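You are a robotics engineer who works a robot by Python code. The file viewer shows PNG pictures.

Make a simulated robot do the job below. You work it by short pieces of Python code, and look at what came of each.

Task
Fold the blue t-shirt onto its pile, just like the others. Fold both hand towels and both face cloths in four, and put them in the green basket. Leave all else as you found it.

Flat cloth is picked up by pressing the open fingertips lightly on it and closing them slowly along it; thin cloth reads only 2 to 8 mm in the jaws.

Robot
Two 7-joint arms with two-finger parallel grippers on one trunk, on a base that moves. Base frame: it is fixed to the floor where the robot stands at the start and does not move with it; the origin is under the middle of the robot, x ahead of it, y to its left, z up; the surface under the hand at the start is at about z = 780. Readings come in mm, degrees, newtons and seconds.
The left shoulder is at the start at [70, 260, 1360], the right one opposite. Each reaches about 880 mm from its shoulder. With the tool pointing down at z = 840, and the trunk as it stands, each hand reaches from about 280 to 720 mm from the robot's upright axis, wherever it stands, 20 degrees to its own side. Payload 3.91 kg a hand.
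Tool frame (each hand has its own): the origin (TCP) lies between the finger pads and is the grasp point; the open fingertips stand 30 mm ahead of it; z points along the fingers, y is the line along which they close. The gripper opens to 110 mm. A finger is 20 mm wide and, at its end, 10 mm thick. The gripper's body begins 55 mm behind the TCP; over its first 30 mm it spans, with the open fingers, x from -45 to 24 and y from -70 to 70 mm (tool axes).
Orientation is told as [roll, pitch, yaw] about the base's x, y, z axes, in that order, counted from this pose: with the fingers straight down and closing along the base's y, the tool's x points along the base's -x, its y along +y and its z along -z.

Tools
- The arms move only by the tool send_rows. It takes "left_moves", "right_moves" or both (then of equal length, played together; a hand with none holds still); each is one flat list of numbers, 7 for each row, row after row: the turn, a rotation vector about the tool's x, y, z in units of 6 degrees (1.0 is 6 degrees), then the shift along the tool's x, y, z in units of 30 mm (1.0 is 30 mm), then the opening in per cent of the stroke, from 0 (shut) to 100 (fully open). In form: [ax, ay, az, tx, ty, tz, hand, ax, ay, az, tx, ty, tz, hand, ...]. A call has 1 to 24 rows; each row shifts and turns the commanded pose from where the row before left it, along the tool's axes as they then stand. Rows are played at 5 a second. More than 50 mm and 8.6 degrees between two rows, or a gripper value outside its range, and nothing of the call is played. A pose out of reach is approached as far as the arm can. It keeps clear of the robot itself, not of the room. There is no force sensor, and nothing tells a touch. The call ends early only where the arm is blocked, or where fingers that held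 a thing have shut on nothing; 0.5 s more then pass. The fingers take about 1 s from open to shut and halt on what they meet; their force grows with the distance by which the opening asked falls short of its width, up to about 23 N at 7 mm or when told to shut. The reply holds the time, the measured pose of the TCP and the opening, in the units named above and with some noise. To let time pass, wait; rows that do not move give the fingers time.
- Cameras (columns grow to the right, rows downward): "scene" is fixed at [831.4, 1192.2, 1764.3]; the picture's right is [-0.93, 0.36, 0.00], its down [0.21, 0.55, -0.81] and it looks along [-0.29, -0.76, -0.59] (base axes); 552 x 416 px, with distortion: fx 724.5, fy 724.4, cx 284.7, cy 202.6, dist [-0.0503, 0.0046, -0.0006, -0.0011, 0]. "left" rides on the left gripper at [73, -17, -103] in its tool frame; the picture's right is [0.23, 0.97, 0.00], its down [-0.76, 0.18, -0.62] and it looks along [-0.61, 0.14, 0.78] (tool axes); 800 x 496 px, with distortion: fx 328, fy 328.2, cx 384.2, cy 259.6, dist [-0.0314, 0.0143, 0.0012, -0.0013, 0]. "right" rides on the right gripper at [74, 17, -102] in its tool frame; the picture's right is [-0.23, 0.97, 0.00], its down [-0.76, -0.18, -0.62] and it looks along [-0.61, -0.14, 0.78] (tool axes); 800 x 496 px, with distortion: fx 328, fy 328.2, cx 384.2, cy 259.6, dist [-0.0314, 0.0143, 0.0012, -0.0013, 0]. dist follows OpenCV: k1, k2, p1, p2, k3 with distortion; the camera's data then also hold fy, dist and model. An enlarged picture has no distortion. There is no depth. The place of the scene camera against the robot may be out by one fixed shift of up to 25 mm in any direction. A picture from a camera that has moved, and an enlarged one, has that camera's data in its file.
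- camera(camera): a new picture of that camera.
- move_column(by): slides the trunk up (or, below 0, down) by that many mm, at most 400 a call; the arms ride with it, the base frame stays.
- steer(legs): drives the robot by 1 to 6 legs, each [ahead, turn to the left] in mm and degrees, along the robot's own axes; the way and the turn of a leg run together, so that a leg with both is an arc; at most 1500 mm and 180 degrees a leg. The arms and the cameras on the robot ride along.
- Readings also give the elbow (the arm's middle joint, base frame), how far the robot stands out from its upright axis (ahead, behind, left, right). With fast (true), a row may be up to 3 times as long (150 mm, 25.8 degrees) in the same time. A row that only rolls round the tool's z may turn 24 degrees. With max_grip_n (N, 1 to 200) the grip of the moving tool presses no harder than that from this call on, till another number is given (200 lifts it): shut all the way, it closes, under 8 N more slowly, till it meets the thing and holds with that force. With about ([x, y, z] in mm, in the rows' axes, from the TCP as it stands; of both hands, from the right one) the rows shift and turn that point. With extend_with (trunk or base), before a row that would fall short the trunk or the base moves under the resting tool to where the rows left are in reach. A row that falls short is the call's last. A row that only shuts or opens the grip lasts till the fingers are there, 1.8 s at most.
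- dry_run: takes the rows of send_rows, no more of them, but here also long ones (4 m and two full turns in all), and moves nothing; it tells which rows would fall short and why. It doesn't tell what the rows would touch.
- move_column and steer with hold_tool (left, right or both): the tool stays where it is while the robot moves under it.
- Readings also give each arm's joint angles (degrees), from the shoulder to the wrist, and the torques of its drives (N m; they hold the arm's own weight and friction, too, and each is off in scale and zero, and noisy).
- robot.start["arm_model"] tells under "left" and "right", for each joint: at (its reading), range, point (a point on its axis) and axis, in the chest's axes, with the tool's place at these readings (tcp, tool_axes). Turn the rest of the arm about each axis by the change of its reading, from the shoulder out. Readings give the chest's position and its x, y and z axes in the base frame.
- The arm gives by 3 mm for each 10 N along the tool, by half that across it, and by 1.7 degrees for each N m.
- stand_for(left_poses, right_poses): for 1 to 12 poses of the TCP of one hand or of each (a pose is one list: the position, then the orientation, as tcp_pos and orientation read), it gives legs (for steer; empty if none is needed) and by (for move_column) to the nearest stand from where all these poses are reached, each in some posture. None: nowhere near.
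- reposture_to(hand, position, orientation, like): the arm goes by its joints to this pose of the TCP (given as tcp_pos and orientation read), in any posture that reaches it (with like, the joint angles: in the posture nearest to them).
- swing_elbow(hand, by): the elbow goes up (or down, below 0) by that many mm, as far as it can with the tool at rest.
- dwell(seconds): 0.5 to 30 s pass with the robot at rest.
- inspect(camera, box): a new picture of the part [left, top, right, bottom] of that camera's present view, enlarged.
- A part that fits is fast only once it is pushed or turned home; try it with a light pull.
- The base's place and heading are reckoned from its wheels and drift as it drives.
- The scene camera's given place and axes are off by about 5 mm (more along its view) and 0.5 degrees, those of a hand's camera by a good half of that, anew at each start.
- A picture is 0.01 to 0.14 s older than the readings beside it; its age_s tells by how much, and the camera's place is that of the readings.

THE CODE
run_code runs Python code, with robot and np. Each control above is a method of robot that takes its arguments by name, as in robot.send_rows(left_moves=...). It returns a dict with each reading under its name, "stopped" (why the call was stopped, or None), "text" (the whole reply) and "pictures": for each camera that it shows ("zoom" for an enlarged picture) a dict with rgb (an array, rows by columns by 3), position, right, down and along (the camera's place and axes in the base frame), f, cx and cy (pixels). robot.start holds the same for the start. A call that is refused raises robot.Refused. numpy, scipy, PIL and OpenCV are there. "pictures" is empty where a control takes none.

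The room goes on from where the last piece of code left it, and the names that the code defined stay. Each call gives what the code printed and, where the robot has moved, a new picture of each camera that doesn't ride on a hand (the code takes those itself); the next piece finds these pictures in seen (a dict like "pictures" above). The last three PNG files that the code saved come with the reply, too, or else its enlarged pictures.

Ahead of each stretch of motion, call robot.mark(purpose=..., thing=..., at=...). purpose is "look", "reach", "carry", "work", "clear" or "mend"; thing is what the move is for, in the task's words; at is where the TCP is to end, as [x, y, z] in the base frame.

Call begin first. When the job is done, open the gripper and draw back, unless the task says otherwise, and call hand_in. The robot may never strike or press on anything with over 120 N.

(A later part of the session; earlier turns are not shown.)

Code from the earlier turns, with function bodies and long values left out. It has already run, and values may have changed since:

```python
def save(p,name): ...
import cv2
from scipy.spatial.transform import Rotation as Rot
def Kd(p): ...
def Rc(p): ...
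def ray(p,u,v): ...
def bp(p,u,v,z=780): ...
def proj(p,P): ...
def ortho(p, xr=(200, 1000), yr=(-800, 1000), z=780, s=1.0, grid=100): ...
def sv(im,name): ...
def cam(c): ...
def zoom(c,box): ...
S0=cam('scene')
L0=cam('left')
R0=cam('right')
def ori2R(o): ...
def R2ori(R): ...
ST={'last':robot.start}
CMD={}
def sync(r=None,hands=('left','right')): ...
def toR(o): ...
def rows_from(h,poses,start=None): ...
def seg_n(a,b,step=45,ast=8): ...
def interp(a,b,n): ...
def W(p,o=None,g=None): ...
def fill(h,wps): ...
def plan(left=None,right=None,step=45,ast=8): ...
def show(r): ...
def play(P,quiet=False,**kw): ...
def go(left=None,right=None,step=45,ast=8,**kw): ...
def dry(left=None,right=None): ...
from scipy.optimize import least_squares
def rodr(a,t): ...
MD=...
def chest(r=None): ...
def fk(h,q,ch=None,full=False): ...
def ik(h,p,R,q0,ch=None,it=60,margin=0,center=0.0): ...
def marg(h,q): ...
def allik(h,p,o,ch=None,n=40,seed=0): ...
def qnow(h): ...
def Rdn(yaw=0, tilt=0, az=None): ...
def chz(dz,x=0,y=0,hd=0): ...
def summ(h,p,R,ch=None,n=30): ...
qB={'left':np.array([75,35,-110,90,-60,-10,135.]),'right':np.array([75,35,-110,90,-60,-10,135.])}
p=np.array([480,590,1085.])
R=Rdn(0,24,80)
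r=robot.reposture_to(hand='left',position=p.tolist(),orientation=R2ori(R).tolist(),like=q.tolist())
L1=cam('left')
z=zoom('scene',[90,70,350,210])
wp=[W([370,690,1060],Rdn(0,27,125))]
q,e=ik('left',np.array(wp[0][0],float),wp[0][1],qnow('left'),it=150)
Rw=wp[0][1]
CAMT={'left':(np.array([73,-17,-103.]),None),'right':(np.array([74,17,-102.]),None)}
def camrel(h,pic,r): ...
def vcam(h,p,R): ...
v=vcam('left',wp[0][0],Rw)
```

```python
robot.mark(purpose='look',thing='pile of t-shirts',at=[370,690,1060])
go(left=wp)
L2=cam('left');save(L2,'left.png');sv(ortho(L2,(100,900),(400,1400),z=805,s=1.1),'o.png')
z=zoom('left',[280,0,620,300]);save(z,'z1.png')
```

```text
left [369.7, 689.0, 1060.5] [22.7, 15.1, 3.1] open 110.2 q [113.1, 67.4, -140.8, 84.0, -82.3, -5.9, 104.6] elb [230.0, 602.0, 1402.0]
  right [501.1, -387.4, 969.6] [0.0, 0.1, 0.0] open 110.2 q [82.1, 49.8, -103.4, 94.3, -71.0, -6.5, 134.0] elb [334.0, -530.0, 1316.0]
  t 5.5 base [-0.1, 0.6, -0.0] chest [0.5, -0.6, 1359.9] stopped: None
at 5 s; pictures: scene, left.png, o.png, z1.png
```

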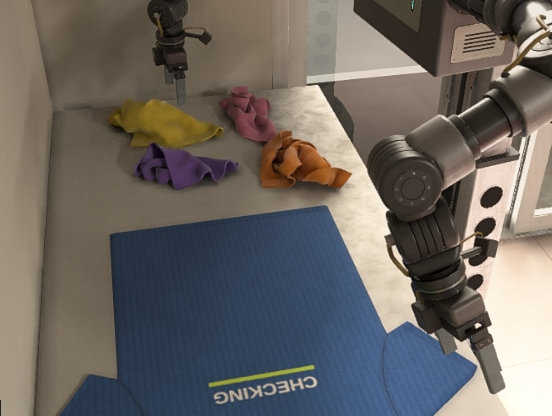

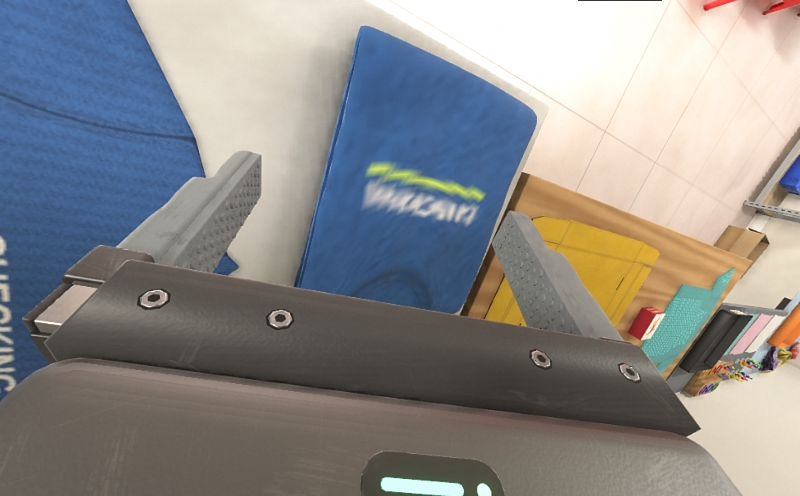

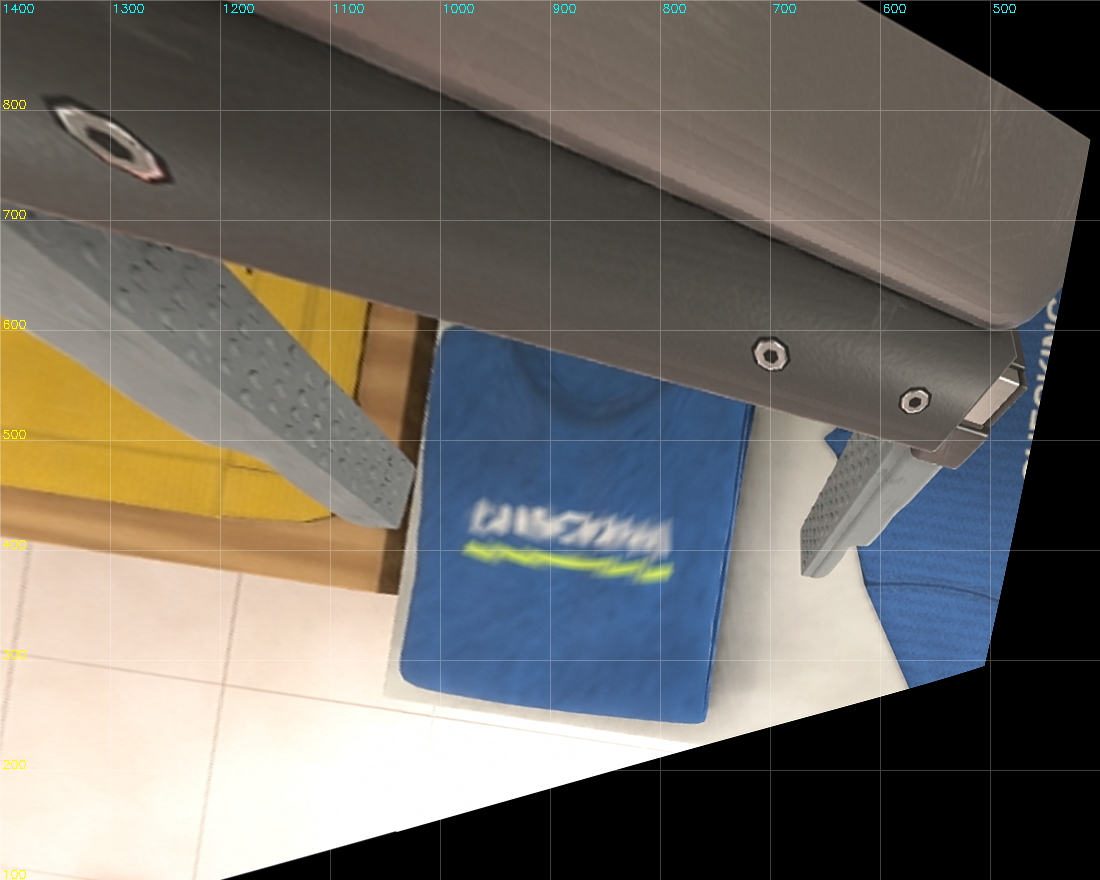

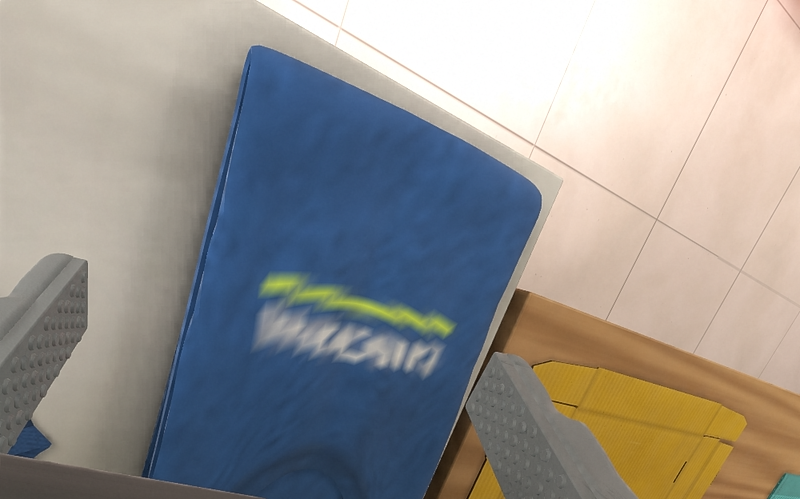

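```python
def tri(*obs):
    A=np.zeros((3,3));b=np.zeros(3);rs=[]
    for p,u,v in obs:
        o,r=ray(p,u,v);M=np.eye(3)-np.outer(r,r);A+=M;b+=M@o;rs.append((o,M))
    X=np.linalg.solve(A,b)
    return X,[round(float(np.linalg.norm(M@(X-o))),1) for o,M in rs]
print('line end',tri((L1,590,25),(L2,484,196)))
print('pile corner',tri((L1,523,171),(L2,459,311)))
print('collar',tri((L1,328,83),(L2,239,270)))
print('line on shirt end L0,L1',tri((L0,766,250),(L1,72,189)))
S1=seen['scene']
def crop(p,box,s,name=None):
    im=np.asarray(p['rgb']).astype('uint8')[box[1]:box[3],box[0]:box[2]]
    im=cv2.resize(im,None,fx=s,fy=s,interpolation=cv2.INTER_CUBIC)
    if name: sv(im,name)
    return im
TH=np.radians(-8.0);EU=np.array([np.cos(TH),np.sin(TH),0]);EV=np.array([-np.sin(TH),np.cos(TH),0])
def uv(P): P=np.asarray(P,float);return np.array([P@EU,P@EV,P[2]])
def xy(u,v,z=780): return u*EU+v*EV+np.array([0,0,z])
def orthoT(p,ur=(100,950),vr=(-700,1100),z=780,s=1.0,grid=100,off=(0,0,0)):
    q=dict(p);M=np.array([EU,EV,[0,0,1]])
    q['position']=M@(np.array(p['position'])+np.array(off))
    for k in ('right','down','along'): q[k]=M@np.array(p[k])
    return ortho(q,ur,vr,z,s,grid)
sv(orthoT(S1,s=.75),'o1.png');sv(orthoT(L1,vr=(300,1200),s=1),'o2.png');sv(orthoT(L2,vr=(300,1200),s=1),'o3.png')
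```

```text
line end (array([395.4, 961.9, 818.7]), [3.1, 3.1])
pile corner (array([596.5, 991.5, 813. ]), [1.4, 1.4])
collar (array([510.5, 651.3, 793.2]), [1.3, 1.3])
line on shirt end L0,L1 (array([527.5, 416.9, 831.9]), [75.0, 75.0])
at 5 s; pictures: o1.png, o2.png, o3.png
```

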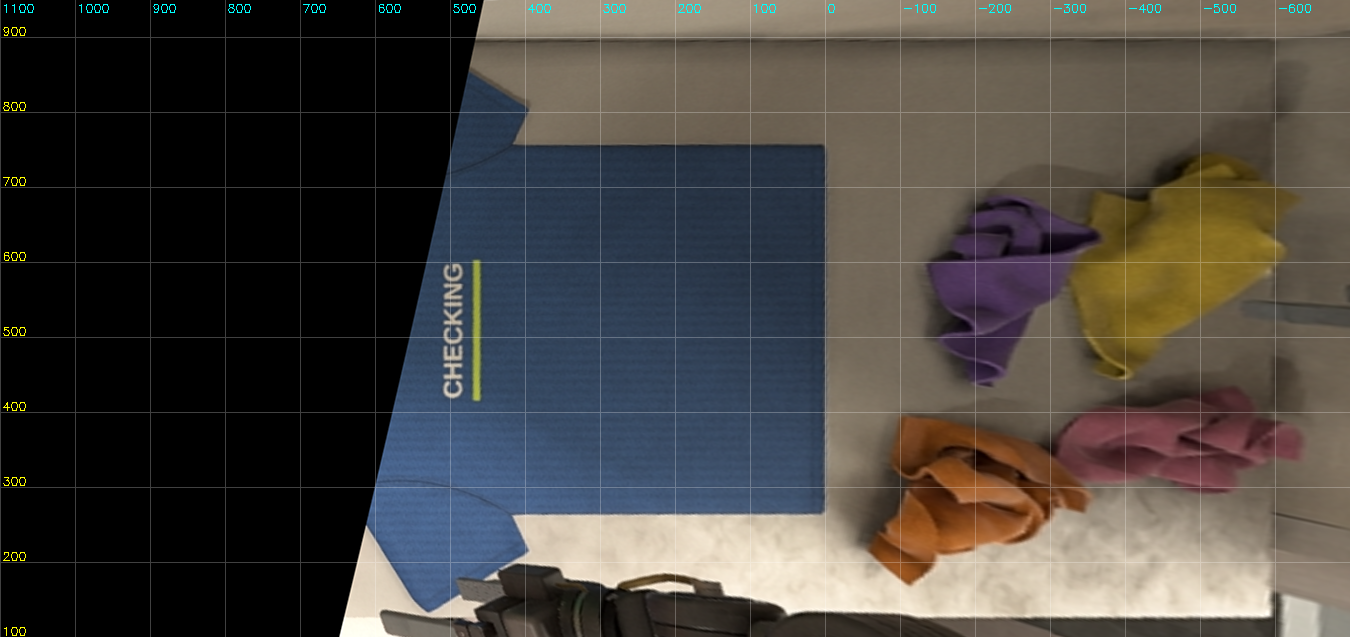

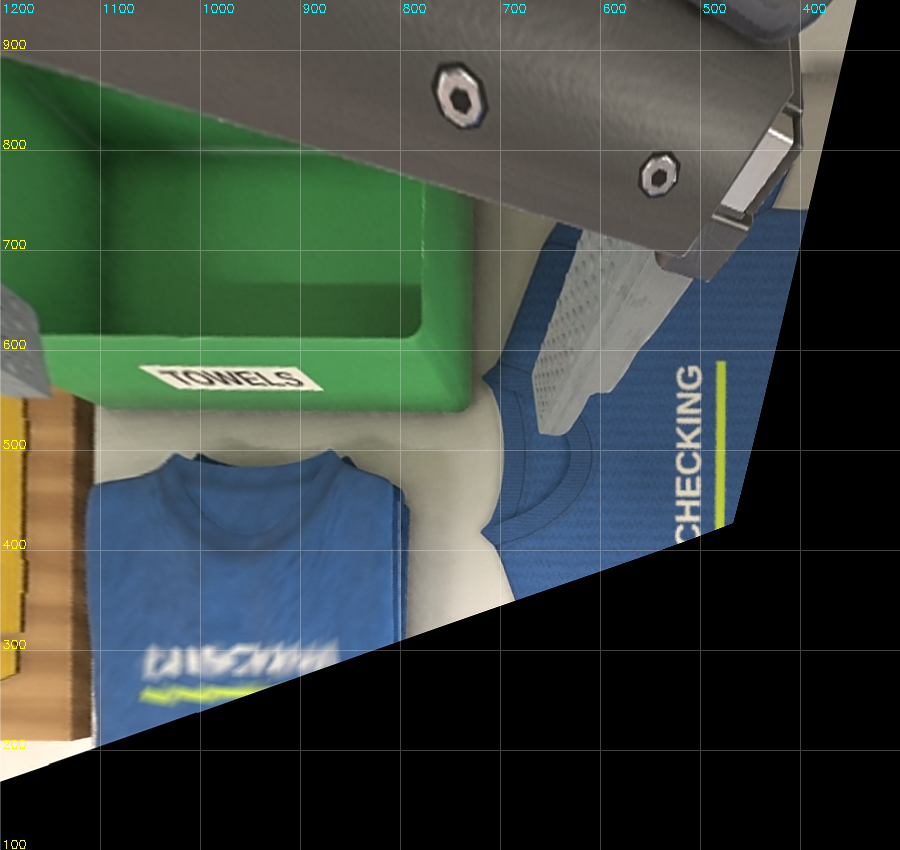

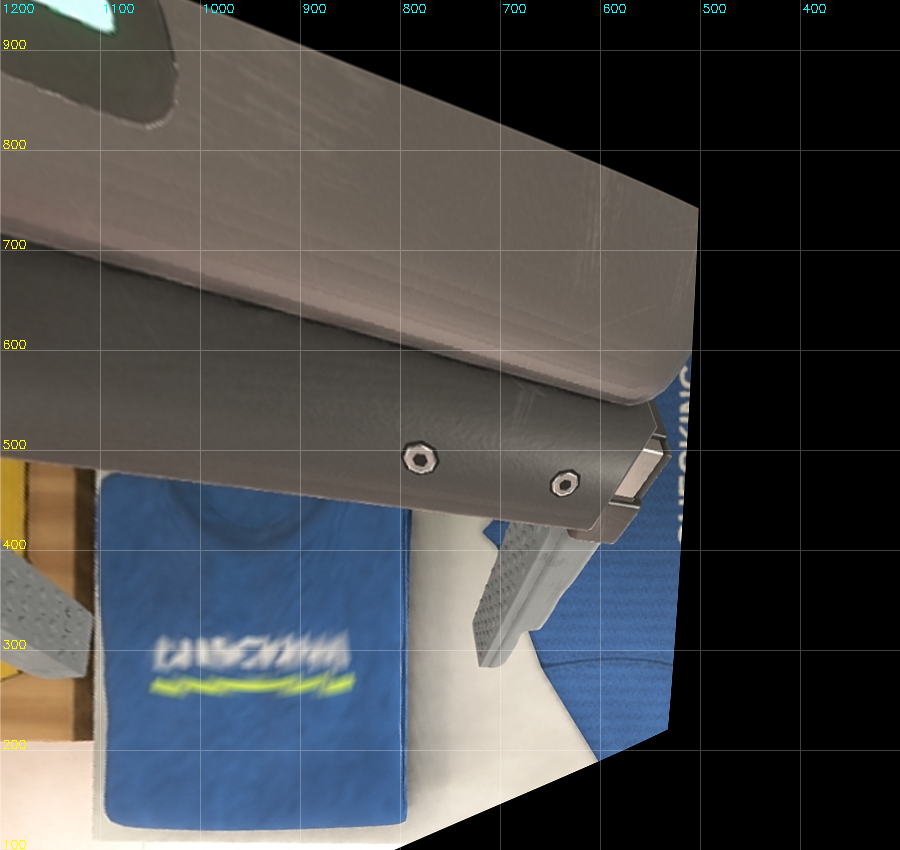

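```python
z=zoom('scene',[330,130,552,416]);save(z,'z1.png')
a=orthoT(L1,ur=(100,560),vr=(740,1140),z=812,s=1.5,grid=50);b=orthoT(L2,ur=(100,560),vr=(740,1140),z=812,s=1.5,grid=50)
sv(np.hstack([a,b]),'o1.png')
z=zoom('left',[520,0,800,400]);save(z,'z2.png')
print(uv(L1['position']),uv(L2['position']))
for px in [(705,8),(770,14),(790,190),(745,205),(745,232)]: print(px,uv(bp(L2,*px,z=0)))
for px in [(552,236),(500,243),(552,416),(497,380),(552,300)]: print(px,uv(bp(S1,*px,z=0)))
```

```text
[ 320.5  584.9 1166.8] [ 233.1  669.3 1164.4]
(705, 8) [-869.1 2768.     0. ]
(770, 14) [-1097.7  3394.      0. ]
(790, 190) [-545.7 5700.9    0. ]
(745, 205) [-234.3 4896.4    0. ]
(745, 232) [ -38.1 5334.6    0. ]
(552, 236) [-857.6 -626.8    0. ]
(500, 243) [-636.5 -633.2    0. ]
(552, 416) [-418.6  154.5   -0. ]
(497, 380) [-319.6  -10.7    0. ]
(552, 300) [-672.1 -298.     0. ]
at 5 s; pictures: z1.png, o1.png, z2.png
```

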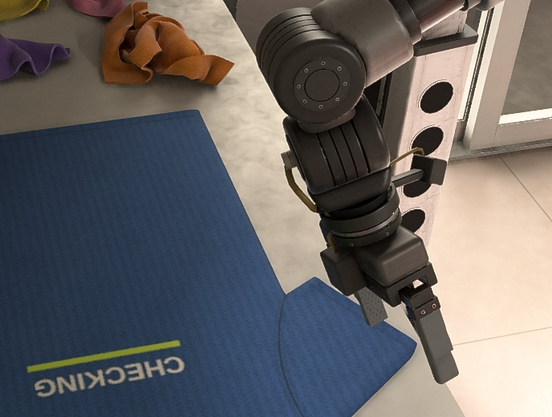

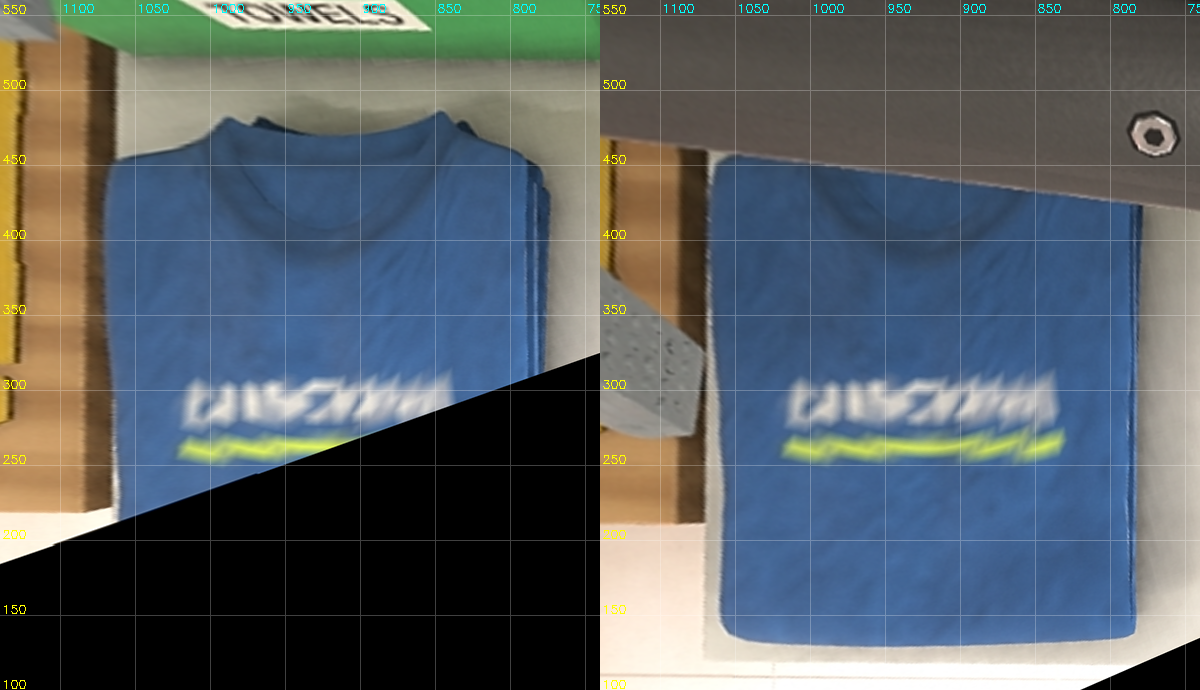

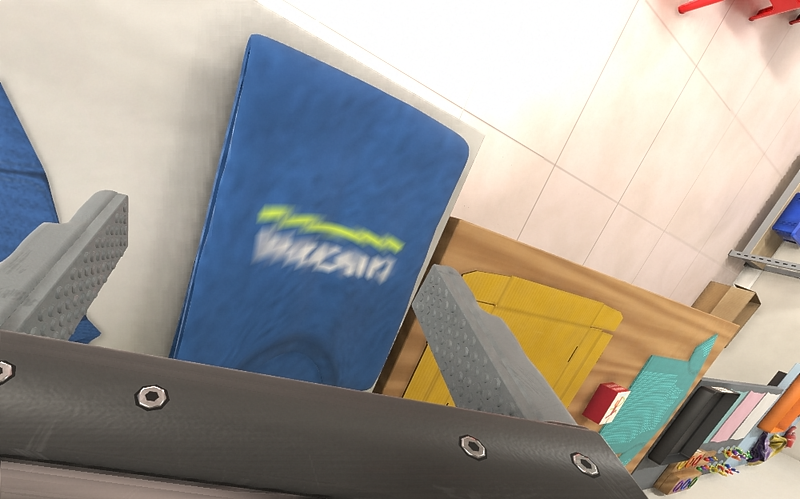

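```python
def ikm(h,p,R,q0,ch=None,steps=25):
    m=MD[h];lo,hi=m['rg'].T
    q,e=ik(h,p,R,q0,ch,it=80)
    if e>1: return q,e
    def cost(q): 
        mm=np.minimum(q-lo,hi-q);return np.exp(-mm/8).sum()
    st=6.
    for k in range(steps):
        pp,RR,pts,axs=fk(h,q,ch,True)
        J=np.vstack([np.cross(axs,pp-pts).T,200*axs.T]);n=np.linalg.svd(J)[2][-1]
        sg=1 if cost(q+.1*n)<cost(q-.1*n) else -1
        q2,e2=ik(h,p,R,np.clip(q+sg*st*n,lo,hi),ch,it=10)
        if e2<1 and cost(q2)<cost(q): q,e=q2,e2
        else:
            st/=2
            if st<.7:break
    return q,e
def T(u,v,z): return xy(u,v,z)
def RT(yaw=0,tilt=0,az=None): return Rdn(yaw-8,tilt,None if az is None else az-8)
def chT(u,v,phi=0,dz=0):
    p=xy(u,v,1360+dz);return (p,rodr(np.array([0,0,1.]),np.radians(phi-8)))
def feas(h,poses,ch,q0=None,verbose=False):
    q=qB[h].copy() if q0 is None else q0;out=[]
    for p,R in poses:
        q2,e=ikm(h,np.array(p,float),R,q,ch)
        if e>1:
            q3,e3=ikm(h,np.array(p,float),R,qB[h],ch)
            if e3<e:q2,e=q3,e3
        if e<1:q=q2
        out.append(round(marg(h,q2)) if e<1 else -round(e))
        if verbose: print('   ',h,uv(p),q2,round(e,1),uv(fk(h,q2,ch,True)[2][3]))
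    return out
def sidep(h):
    v=660 if h=='left' else 35;y=-90 if h=='left' else 90
    return [(T(353,v,810),RT(y)),(T(568,v,1080),RT(y)),(T(303,v,815),RT(y,30,0)),(T(583,v,810),RT(y)),(T(323,v,1080),RT(y)),(T(583,v,815),RT(y,20,180))]
for ub in (0,-40,-80):
  for dz in (70,0,-60):
    ch=chT(ub,345,0,dz)
    print(ub,dz,feas('left',sidep('left'),ch),feas('right',sidep('right'),ch))
```

```text
0 70 [38, 22, 40, 31, 4, -106] [38, 22, 40, 31, 3, -92]
0 0 [32, 20, 26, 30, -8, -67] [32, 20, 26, 30, -8, -50]
0 -60 [27, 18, 14, 27, -17, -9] [27, 18, 14, 27, -18, -7]
-40 70 [37, 22, 43, -102, 11, -242] [37, 22, 43, -12, 11, -487]
-40 0 [32, 20, 29, 32, 5, -173] [32, 20, 28, 32, 5, -126]
-40 -60 [27, 18, 18, 27, 3, -240] [27, 18, 18, 27, 2, -202]
-80 70 [36, 21, 47, -165, 19, -179] [36, 21, 47, -231, 19, -228]
-80 0 [31, 18, 32, -23, 14, -191] [31, 19, 32, -40, 14, -230]
-80 -60 [28, 17, 22, 31, 11, -257] [28, 17, 22, 31, 11, -144]
at 5 s; pictures: none, as the robot has not moved
```

```python
def tipbox(r,h):
    R=ori2R(r[h+'_orientation']);p=np.array(r[h+'_tcp_pos']);w=r[h+'_opening']/2
    return [np.array([p+R@np.array([x,s*y,30]) for x,y in ((-10,w),(10,w),(10,w+10),(-10,w+10))]) for s in (1,-1)]
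def overlay(pic,polys,s=1,col=(255,0,0),box=None):
    im=np.asarray(pic['rgb']).astype('uint8').copy();o=np.zeros(2)
    if box: im=im[box[1]:box[3],box[0]:box[2]];o=np.array(box[:2])
    im=cv2.resize(im,None,fx=s,fy=s,interpolation=cv2.INTER_CUBIC)
    for P in polys:
        q=((proj(pic,P)-o+.5)*s-.5)
        if np.isfinite(q).all(): cv2.polylines(im,[np.round(q*16).astype('int32')],True,col,1,cv2.LINE_AA,4)
    return im
rl=ST['last']
za=zoom('scene',[150,60,230,120]);zb=zoom('scene',[440,340,530,408])
sv(np.hstack([overlay(za,tipbox(rl,'right')),overlay(zb,tipbox(rl,'left'))]),'z1.png')
sv(overlay(S0,tipbox(robot.start,'left'),8,box=[230,180,300,245]),'z2.png')
sv(np.hstack([overlay(L0,tipbox(robot.start,'left'),2,box=[180,130,580,280]),overlay(R0,tipbox(robot.start,'right'),2,box=[180,130,580,280])]),'z3.png')
for h,pic in (('right',za),('left',zb)): print([proj(pic,P) for P in tipbox(rl,h)])
```

```text
[array([[231.8, 307.3],
       [287.7, 297.5],
       [295.1, 310.3],
       [239. , 320.1]]), array([[156.5, 172.5],
       [210. , 163.6],
       [203.3, 152. ],
       [150. , 160.9]])]
[array([[396.4, 353.2],
       [477.9, 305.7],
       [506.9, 328.5],
       [424.6, 376.6]]), array([[120.6, 124.6],
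       [194.6,  82.8],
       [171.7,  64.9],
       [ 98.4, 106.2]])]
at 5 s; pictures: z1.png, z2.png, z3.png
```

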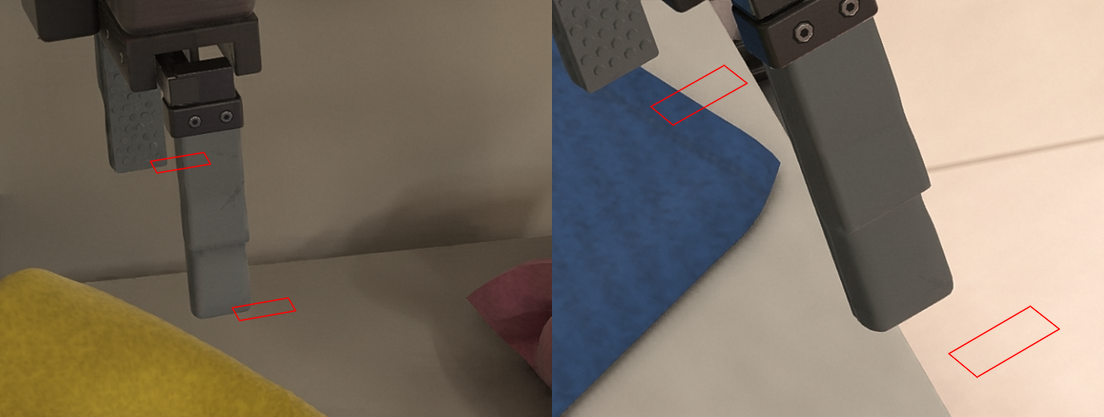

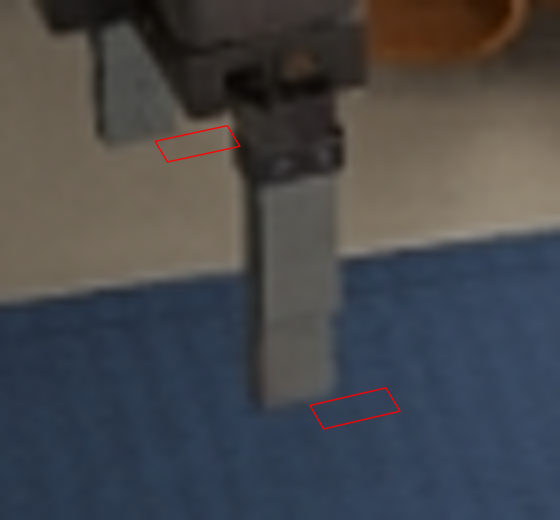

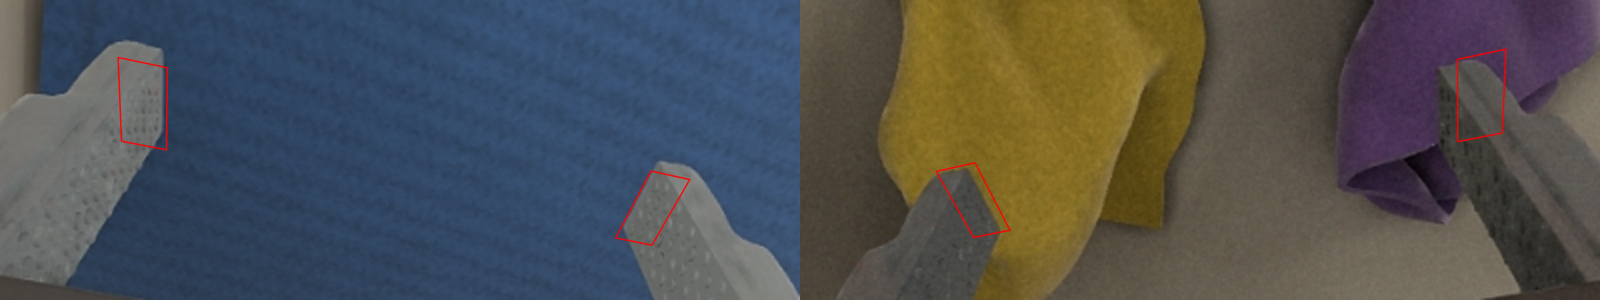

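```python
def tiles(items,half=12,s=12,name='t.png',ncol=5):
    T_=[]
    for lab,p,(u,v) in items:
        im=np.asarray(p['rgb']).astype('uint8');u=int(round(u));v=int(round(v))
        im=cv2.copyMakeBorder(im,half,half,half,half,cv2.BORDER_CONSTANT)
        c=cv2.resize(im[v:v+2*half+1,u:u+2*half+1],None,fx=s,fy=s,interpolation=cv2.INTER_CUBIC)
        m=int((half+.5)*s)
        for k in range(-half,half+1,2):
            cv2.circle(c,(m+k*s,m),1,(255,0,0),-1);cv2.circle(c,(m,m+k*s),1,(255,0,0),-1)
        cv2.putText(c,f'{lab} {u},{v}',(3,14),cv2.FONT_HERSHEY_SIMPLEX,.5,(255,255,0),1);T_.append(c)
    while len(T_)%ncol:T_.append(np.zeros_like(T_[0]))
    sv(np.vstack([np.hstack(T_[i:i+ncol]) for i in range(0,len(T_),ncol)]),name)
tiles([('lineN',S1,(315,367)),('lineF',S1,(209,385)),('hemF',S1,(110,235)),('hemN',S1,(328,206)),('pitF',S1,(118,378)),
       ('lineN',L0,(766,250)),('lineF',L1,(71,188)),('hemF',R0,(672,264)),('pitF',L1,(43,288)),('colN',L1,(328,83)),('colN',L2,(239,270)),('pitN',S1,(387,333)),('shN',L2,(194,140)),('colF',L1,(299,197)),('slN',S1,(407,321))])
```

```text
at 5 s; pictures: t.png
```

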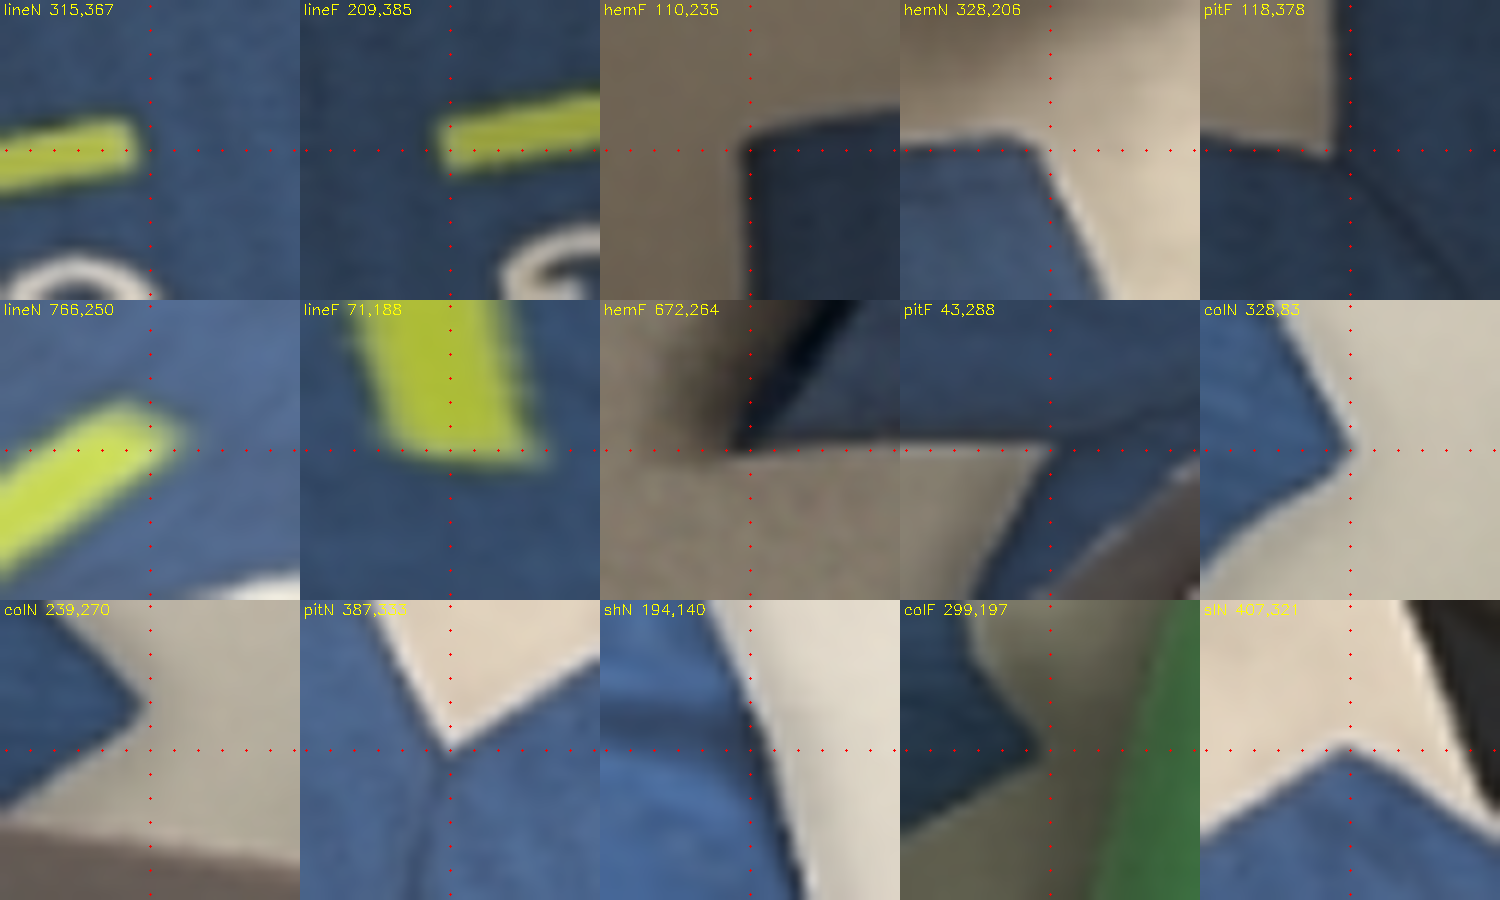

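```python
CAL={'scene':np.zeros(6),'left':np.zeros(6),'right':np.zeros(6)}
def corr(p,x):
    # x: shift and small turn in the camera's own axes
    q=dict(p);M=Rc(p);q['position']=np.array(p['position'],float)+M.T@x[:3]
    M2=Rot.from_rotvec(np.radians(x[3:])).as_matrix()@M
    q['right'],q['down'],q['along']=M2;return q
tr,tl,t0,t0r=tipbox(rl,'right'),tipbox(rl,'left'),tipbox(robot.start,'left'),tipbox(robot.start,'right')
f8=lambda u,v:((u+.5)/8-.5+230,(v+.5)/8-.5+180)
f2=lambda u,v:((u+.5)/2-.5+180,(v+.5)/2-.5+130)
FIX=[('scene',za,tr[0][3],(194,319),3),('scene',za,tr[0][2],(250,310),3),('scene',za,tr[1][0],(112,173),3),('scene',za,tr[1][1],(167,164),3),
('scene',zb,tl[0][3],(322,335),5),('scene',zb,tl[0][2],(405,291),5),('scene',zb,tl[1][0],(37,95),5),('scene',zb,tl[1][1],(109,56),5),
('scene',S0,t0[0][3],f8(263,410),.6),('scene',S0,t0[0][2],f8(335,394),.6),('scene',S0,t0[1][0],f8(106,146),.6),('scene',S0,t0[1][1],f8(178,131),.6),
('left',L0,t0[1][1],f2(163,49),1.5),('left',L0,t0[1][0],f2(163,133),1.5),('left',L0,t0[0][1],f2(660,161),1.5),('left',L0,t0[0][0],f2(621,226),1.5),
('right',R0,t0r[1][1],f2(165,166),1.5),('right',R0,t0r[1][0],f2(199,234),1.5),('right',R0,t0r[0][1],f2(639,68),1.5),('right',R0,t0r[0][0],f2(639,150),1.5)]
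LM={'lineN':[('scene',S1,(313.8,366.5)),('left',L0,(766.5,247.5))],'lineF':[('scene',S1,(208.2,384.8)),('left',L1,(72.5,189))],
'hemF':[('scene',S1,(109.2,234.3)),('right',R0,(672,264))],'pitF':[('scene',S1,(116.8,378.6)),('left',L1,(43.3,287.5))],'colN':[('left',L1,(328.5,83)),('left',L2,(238.5,266.3))]}
def res(x):
    C={'scene':x[:6],'left':x[6:12],'right':x[12:18]};zs=x[18];r=[]
    for c,p,P,px,s in FIX: r+=list((proj(corr(p,C[c]),P)[0]-px)/s)
    for i,(k,ob) in enumerate(LM.items()):
        P=np.r_[x[19+2*i:21+2*i],zs]
        for c,p,px in ob: r+=list((proj(corr(p,C[c]),P)[0]-px)/.7)
    r+=list(x[:3]/15)+list(x[3:6]/.5)+list(x[6:9]/3)+list(x[9:12]/.3)+list(x[12:15]/3)+list(x[15:18]/.3)+[(zs-783)/5]
    return np.array(r)
x0=np.r_[np.zeros(18),783,np.concatenate([bp(ob[0][1],*ob[0][2])[:2] for ob in LM.values()])]
sol=least_squares(res,x0);x=sol.x
np.set_printoptions(precision=2);print(x[:6],x[6:12],x[12:18],x[18]);print(sol.fun);np.set_printoptions(precision=1)
CAL={'scene':x[:6],'left':x[6:12],'right':x[12:18]}
for i,k in enumerate(LM): print(k,uv(np.r_[x[19+2*i:21+2*i],x[18]]))
S1c=corr(S1,CAL['scene']);L1c=corr(L1,CAL['left']);L2c=corr(L2,CAL['left'])
for k,px in dict(hemN=(326.3,204.7),pitN=(387,333.3),slN=(406.5,320.5),sltipN=(477,367),slF=(88,375),tabN=(319,86),tabF=(53,112),tabE=(510,416)).items(): print(k,uv(bp(S1c,*px,z=x[18])))
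print('colF',uv(bp(L1c,298.5,197,x[18])),'shN',uv(bp(L2c,194,138,x[18])))
print('pile',uv(tri((L1c,590,25),(L2c,484,196))[0]),uv(tri((L1c,523,171),(L2c,459,311))[0]))
```

```text
[ 11.92  -0.61 -19.69   0.15  -0.18  -0.18] [-0.19  2.69  2.97 -0.05  0.06  0.37] [ 2.6  -1.49 -2.43  0.18 -0.2  -0.06] 782.8192127253436
[ 0.09 -0.21 -0.04 -0.53  0.41 -0.37 -0.21 -0.38  0.52  0.2   0.01 -0.43 -0.12 -0.36 -0.02 -0.79 -0.78  0.68 -0.08  0.31  0.17  0.88  0.07  0.73  0.54  0.01
  0.26  0.39 -0.79 -0.59 -0.08  0.7  -0.11  0.75  0.27  0.05 -0.21 -0.36  0.26 -0.93 -0.42  0.15  0.07 -0.18 -0.31  0.68 -0.19 -0.26  0.64 -0.11  0.06  0.49
  0.18 -0.13  0.05  0.2  -0.22 -0.41  0.28  0.49  0.79 -0.04 -1.31  0.29 -0.36 -0.36 -0.06  0.9   0.99 -0.17  0.22  1.24  0.87 -0.5  -0.81  0.6  -0.65 -0.19
 -0.04]
lineN [403.9 480.3 782.8]
lineF [593.  479.8 782.8]
hemF [744.1  13.3 782.8]
pitF [746.7 429.4 782.8]
colN [420.4 718.4 782.8]
hemN [249.6  15.3 782.8]
pitN [249.1 433.5 782.8]
slN [201.6 410.5 782.8]
sltipN [119.9 548.9 782.8]
slF [796.3 410.1 782.8]
tabN [ 107.7 -569.1  782.8]
tabF [ 881.8 -587.4  782.8]
tabE [111.8 660.7 782.8]
colF [574.3 717.7 782.8] shN [286.6 658.5 782.8]
pile [ 260.4 1010.4  813.7] [ 457.4 1070.6  806.9]
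at 5 s; pictures: none, as the robot has not moved
```

```python
FR={'th':-8.0,'off':np.zeros(3)}   # table frame in the odometry frame
def Rz(a): return rodr(np.array([0,0,1.]),np.radians(a))
def t2o(P): return Rz(FR['th'])@np.asarray(P,float)+FR['off']
def o2t(P): return Rz(-FR['th'])@(np.asarray(P,float)-FR['off'])
def picT(p,c,fr=None):
    q=corr(p,CAL[c]);fr={'th':-8.0,'off':np.zeros(3)} if c=='scene' else (fr or FR)
    M=Rz(-fr['th']);q['position']=M@(q['position']-fr['off'])
    for k in ('right','down','along'): q[k]=M@q[k]
    q['raw']=p;q['c']=c;return q
def camT(c): return picT(cam(c),c)
def zoomT(c,box): return picT(zoom(c,box),c)
def WT(p=None,R=None,g=None): return (None if p is None else t2o(p),None if R is None else Rz(FR['th'])@R,g)
def tcpT(h,r=None): r=r or ST['last'];return o2t(r[h+'_tcp_pos'])
def cmdT(h): return o2t(CMD[h][0]),Rz(-FR['th'])@CMD[h][1]
def baseT():
    b=ST['last']['robot x, y, heading'];return np.r_[o2t([b[0],b[1],0])[:2],b[2]-FR['th']]
def show(r):
    for h in ('left','right'):
        print(' ',h,o2t(r[h+'_tcp_pos']),R2ori(Rz(-FR['th'])@ori2R(r[h+'_orientation'])),'open',r[h+'_opening'],'q',np.round(r[h+'_joint angles']).astype(int),'tq',np.array(r[h+'_joint torques']))
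    print('  t',r['t'],'base',baseT(),'chest z',r['chest position'][2],'stopped:',r['stopped'])
def sim_legs(b,legs):
    u,v,ph=b
    for a,t in legs:
        c=a*np.sinc(np.radians(t)/2/np.pi);m=np.radians(ph+t/2)
        u+=c*np.cos(m);v+=c*np.sin(m);ph+=t
    return np.array([u,v,ph])
L1t=picT(L1,'left');L2t=picT(L2,'left');S1t=picT(S1,'scene')
legs=[[-140,82],[382,0],[94,-90]]
print(baseT(),sim_legs(baseT(),legs))
wl=[W([385,315,950],Rdn(-90),42)];wr=[W([385,-309,950],Rdn(90),42)]
dry(wl,wr)
```

```text
[-0.2  0.6  8. ] [-24.5 345.6   0. ]
every row is in reach
at 5 s; pictures: scene
```

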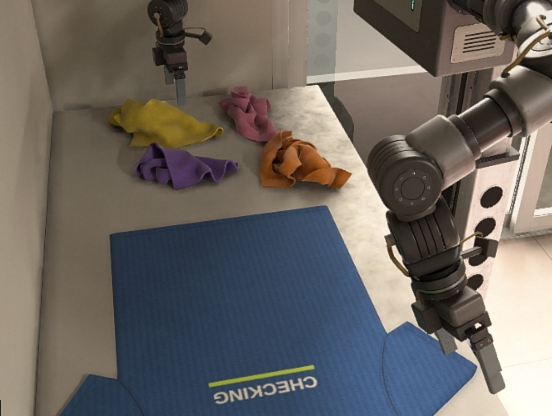

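```python
robot.mark(purpose='reach',thing='blue t-shirt',at=t2o([358,660,950]).tolist())
r=go(wl,wr)
r=robot.steer(legs=legs);ST['last']=r;show(r);print(r['text'][:300]);sync(r)
Lp=camT('left');Rp=camT('right');Sp=camT('scene')
save(Lp,'left.png');save(Rp,'right.png')
```

```text
left [339.9 365.3 948.7] [  0.    0.3 -81.6] open 45.9 q [  88   46 -124  121  -60  -19   71] tq [15.8  1.3  3.3  0.9  0.  -0.2  0.2]
  right [ 424.3 -251.8  949.5] [ 0.1  0.1 98.1] open 45.9 q [  80   48 -112  121  -68  -20   71] tq [17.1  1.1  6.6  0.8  0.1  0.3  0. ]
  t 8.4 base [-0.2  0.6  8. ] chest z 1360.6 stopped: None
  err left [ 2.4 -0.6 -1.3]
  left [380.3 641.9 948.3] [  0.1   0.2 -91.2] open 45.9 q [  88   46 -124  121  -60  -19   71] tq [15.3  1.4  3.3  0.6 -0.  -0.2  0.2]
  right [365.6  18.6 950.3] [ 0.1  0.1 88.7] open 45.9 q [  80   48 -111  121  -68  -20   71] tq [17.   0.9  6.   0.7  0.1  0.1  0.1]
  t 18.1 base [-13.5 330.3  -1.2] chest z 1360.6 stopped: None
t: 18.1
left_tcp_pos: [465.9, 582.7, 948.3]
left_orientation: [0.1, 0.2, -99.2]
left_opening: 45.9
left_joint angles: [87.9, 45.9, -123.6, 121.2, -59.8, -18.8, 70.8]
left_joint torques: [15.3, 1.39, 3.31, 0.64, -0.01, -0.24, 0.2]
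left_elbow: [463.0, 784.0, 1333.0]
right_tcp_pos: [364.6, -32.5, 950.3
at 18 s; pictures: scene, left.png, right.png
```

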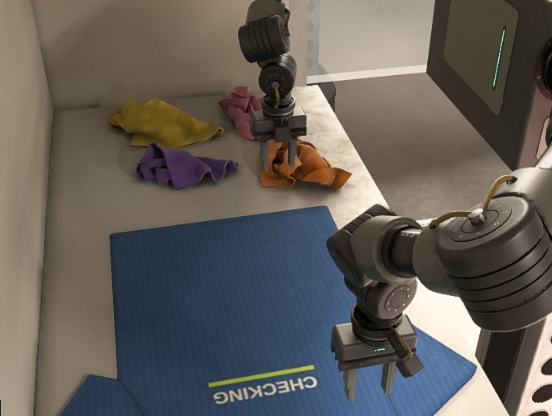

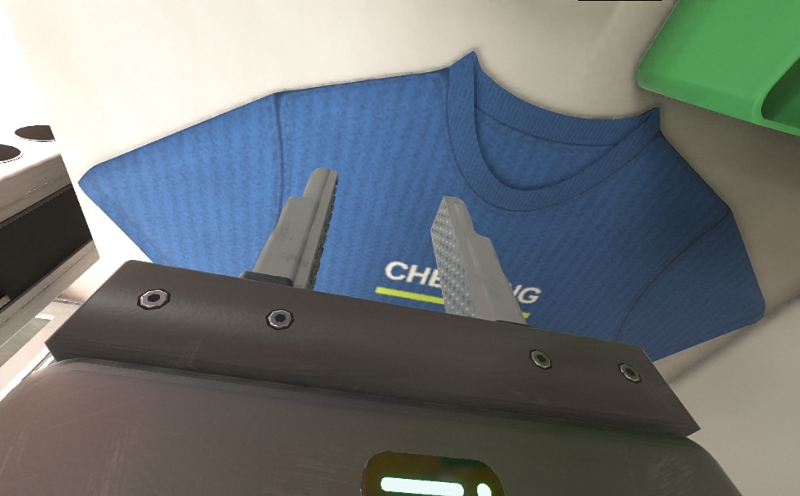

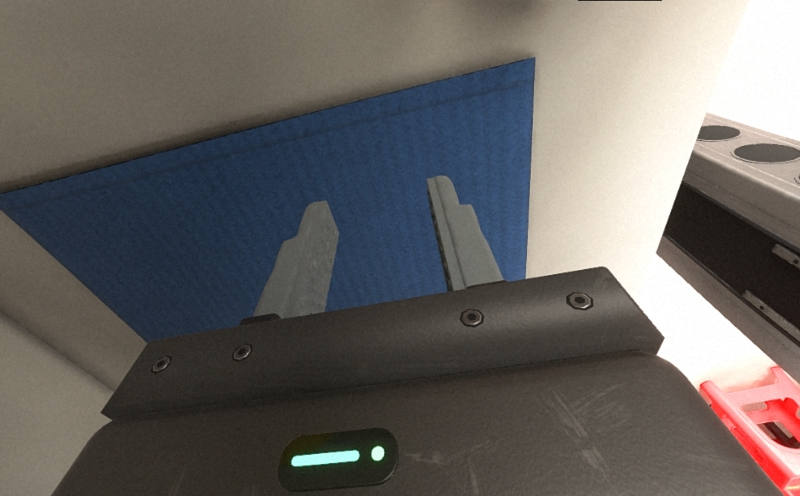

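```python
tiles([('colN',Lp,(473,51)),('colF',Lp,(658,107)),('shN',Lp,(278,93)),('tipN',Lp,(80,182)),('lineN',Lp,(376,290)),('hemN',Rp,(535,58)),('hemF',Rp,(2,195)),('tipF',Lp,(765,314))],ncol=4)
sv(np.hstack([ortho(Lp,(80,900),(300,800),783,1.),ortho(Rp,(80,900),(-100,400),783,1.)]),'o.png')
```

```text
at 18 s; pictures: t.png, o.png
```

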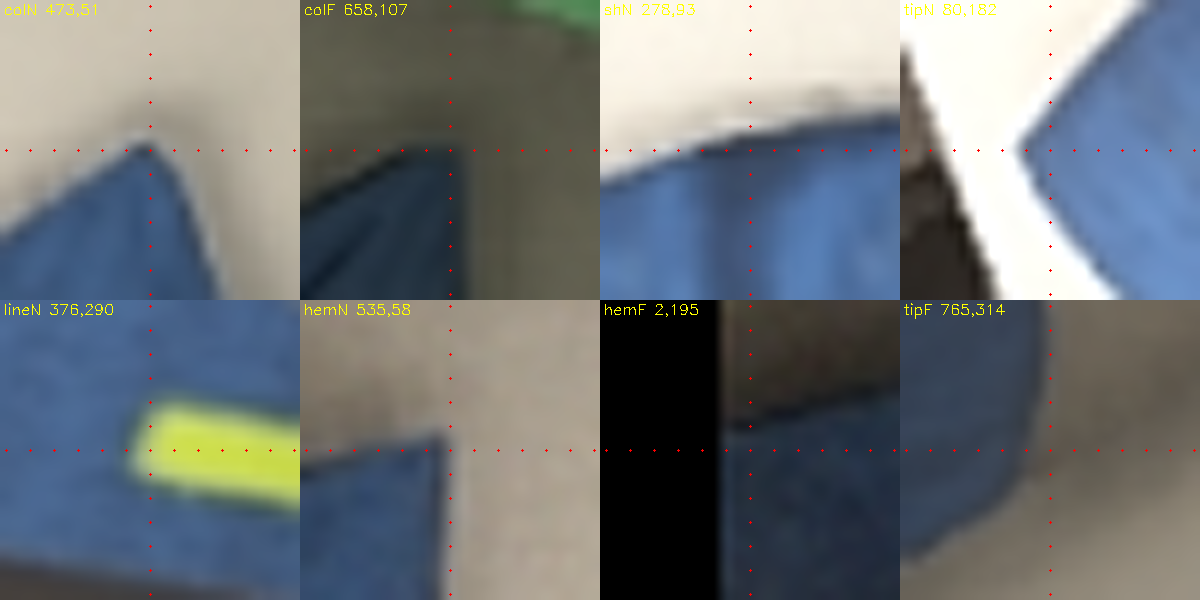

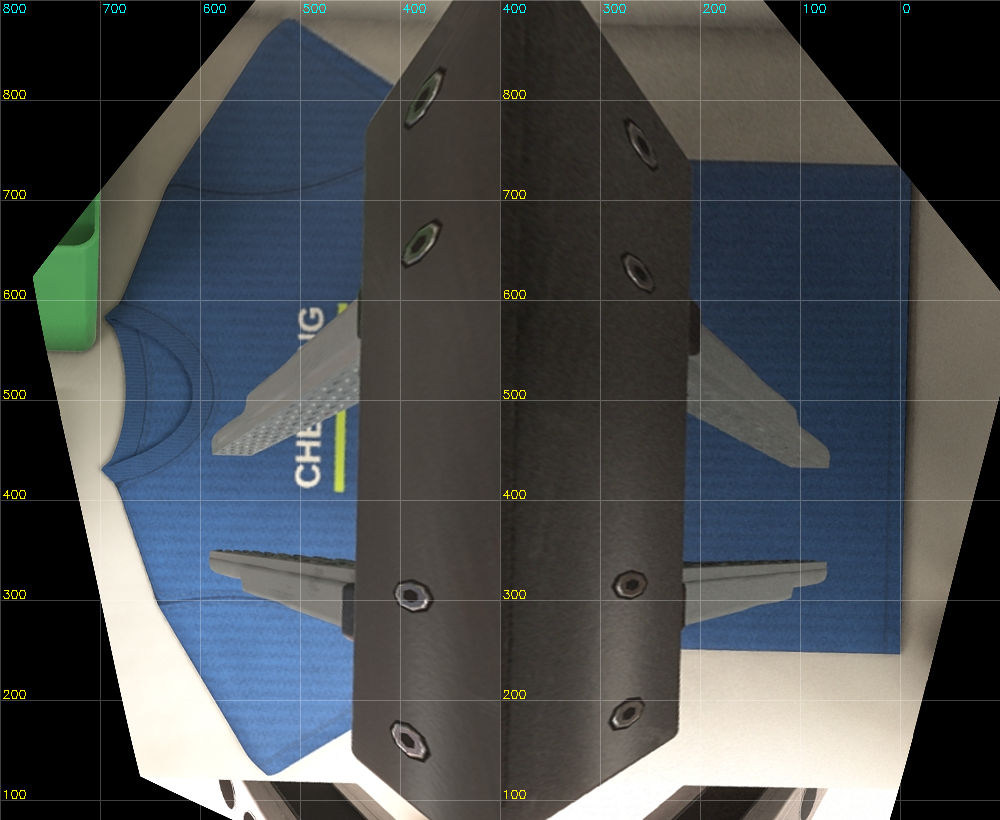

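```python
def refit(pairs):
    A=np.array([t2o(a)[:2] for a,b in pairs]);B=np.array([b[:2] for a,b in pairs],float)
    a=A-A.mean(0);b=B-B.mean(0)
    th=np.degrees(np.arctan2((b[:,0]*a[:,1]-b[:,1]*a[:,0]).sum(),(a*b).sum()))
    FR['th']=th;FR['off']=np.r_[A.mean(0)-Rz(th)[:2,:2]@B.mean(0),0]
    print('frame',FR,'res',[o2t(np.r_[p,0])[:2]-q for p,q in zip(A,B)],'base',baseT())
refit([(bp(Lp,472.7,50,783),(420.4,718.4)),(bp(Lp,659,106.3,783),(574.3,717.7)),(bp(Lp,277,92,783),(286.6,658.5)),(bp(Lp,375,289.3,783),(403.9,480.3)),(bp(Rp,534.6,56.7,783),(249.6,15.3)),(bp(Lp,77.5,182,783),(119.9,548.9))])
Lp=picT(Lp['raw'],'left');Rp=picT(Rp['raw'],'right')
print('rim',tri((Lp,760,112),(L1t,329,222)))
sv(overlay(Sp,[[o2t(p) for p in P] for h in ('left','right') for P in tipbox(ST['last'],h)],2),'z.png')
def HT(yaw,tilt=0,az=0): return Rdn(yaw,tilt,az)
vl,vr=661,36
seq=[(358.5,812,0),(400,850,0),(570,1082,0),(550,1047,0),(315,818,25)]
dry([WT([u,vl,z],HT(-90,t)) for u,z,t in seq],[WT([u,vr,z],HT(90,t)) for u,z,t in seq])
```

```text
frame {'th': np.float64(-9.042215816641487), 'off': array([ -5.4, -11.3,   0. ])} res [array([0.3, 0.2]), array([-0. ,  0.6]), array([2.5, 1.5]), array([-1.1, -0.6]), array([-0.2,  0.7]), array([-1.5, -2.4])] base [-15.9 342.   -0.2]
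rim (array([546.4, 730.2, 875.7]), [2.4, 2.4])
every row is in reach
at 18 s; pictures: scene, z.png
```

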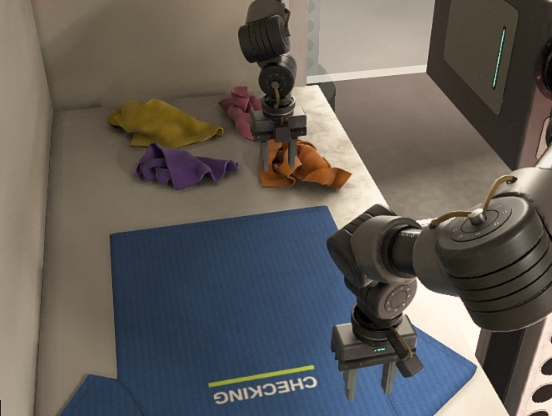

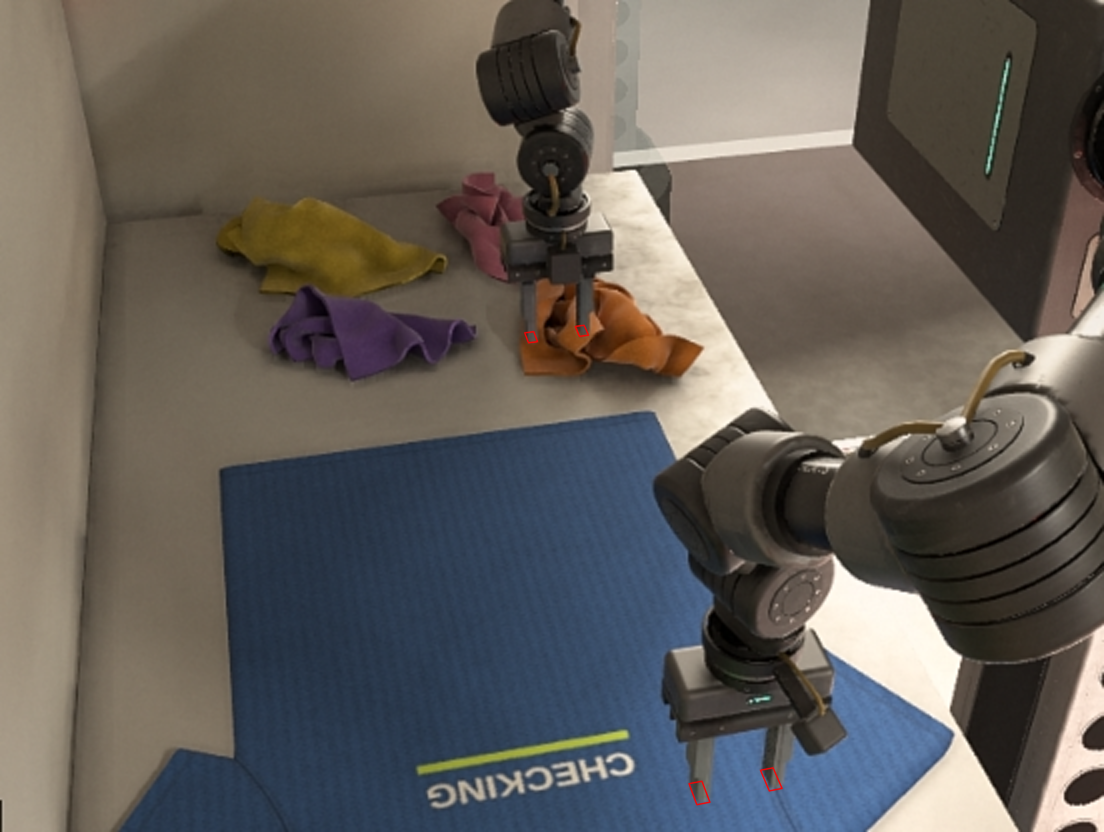

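```python
def force(h,r,r0):
    q=np.array(r[h+'_joint angles']);pp,RR,pts,axs=fk(h,q,chest(r),True)
    J=np.cross(axs,pp-pts)/1000
    return np.linalg.lstsq(J,np.array(r[h+'_joint torques'])-np.array(r0[h+'_joint torques']),rcond=None)[0]
vl,vr=660,35
robot.mark(purpose='reach',thing='blue t-shirt',at=t2o([358.5,vl,810]).tolist())
ra=go([WT([358.5,vl,850],HT(-90)),WT([358.5,vl,817])],[WT([358.5,vr,850],HT(90)),WT([358.5,vr,817])],step=[35,17])
rb=go([WT([358.5,vl,809.5])],[WT([358.5,vr,809.5])],step=4)
for h in ('left','right'): print(force(h,rb,ra))
save(camT('left'),'left.png');save(camT('right'),'right.png')
```

```text
left [358.  659.3 816.3] [  0.    0.2 -90.3] open 45.9 q [  68   42 -122  103  -47  -26   56] tq [15.3  5.4  2.3  1.3 -0.  -0.3  0.3]
  right [358.4  34.3 816.9] [ 0.1  0.1 89.7] open 45.9 q [  63   44 -113  103  -52  -27   54] tq [16.   3.9  5.8  2.4  0.1  0.1  0. ]
  t 19.6 base [-16.  342.   -0.2] chest z 1361.4 stopped: None
  left [358.1 659.5 812.2] [  0.2   0.1 -90.2] open 45.9 q [  67   42 -122  102  -46  -26   55] tq [12.9  3.3  1.9  0.5  0.1 -0.1  0.2]
  right [358.7  34.3 812.6] [ 0.   0.1 89.6] open 45.9 q [  63   43 -113  102  -51  -27   53] tq [12.4  2.7  4.5  0.7  0.4  0.3  0. ]
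  t 20.3 base [-16.  342.   -0.2] chest z 1361.8 stopped: None
  err left [-0.4 -0.4  2.7]
  err right [ 0.1 -0.8  3.1]
[  0.9  -3.1 -10.7]
[  1.7   1.2 -14.3]
at 20 s; pictures: scene, left.png, right.png
```

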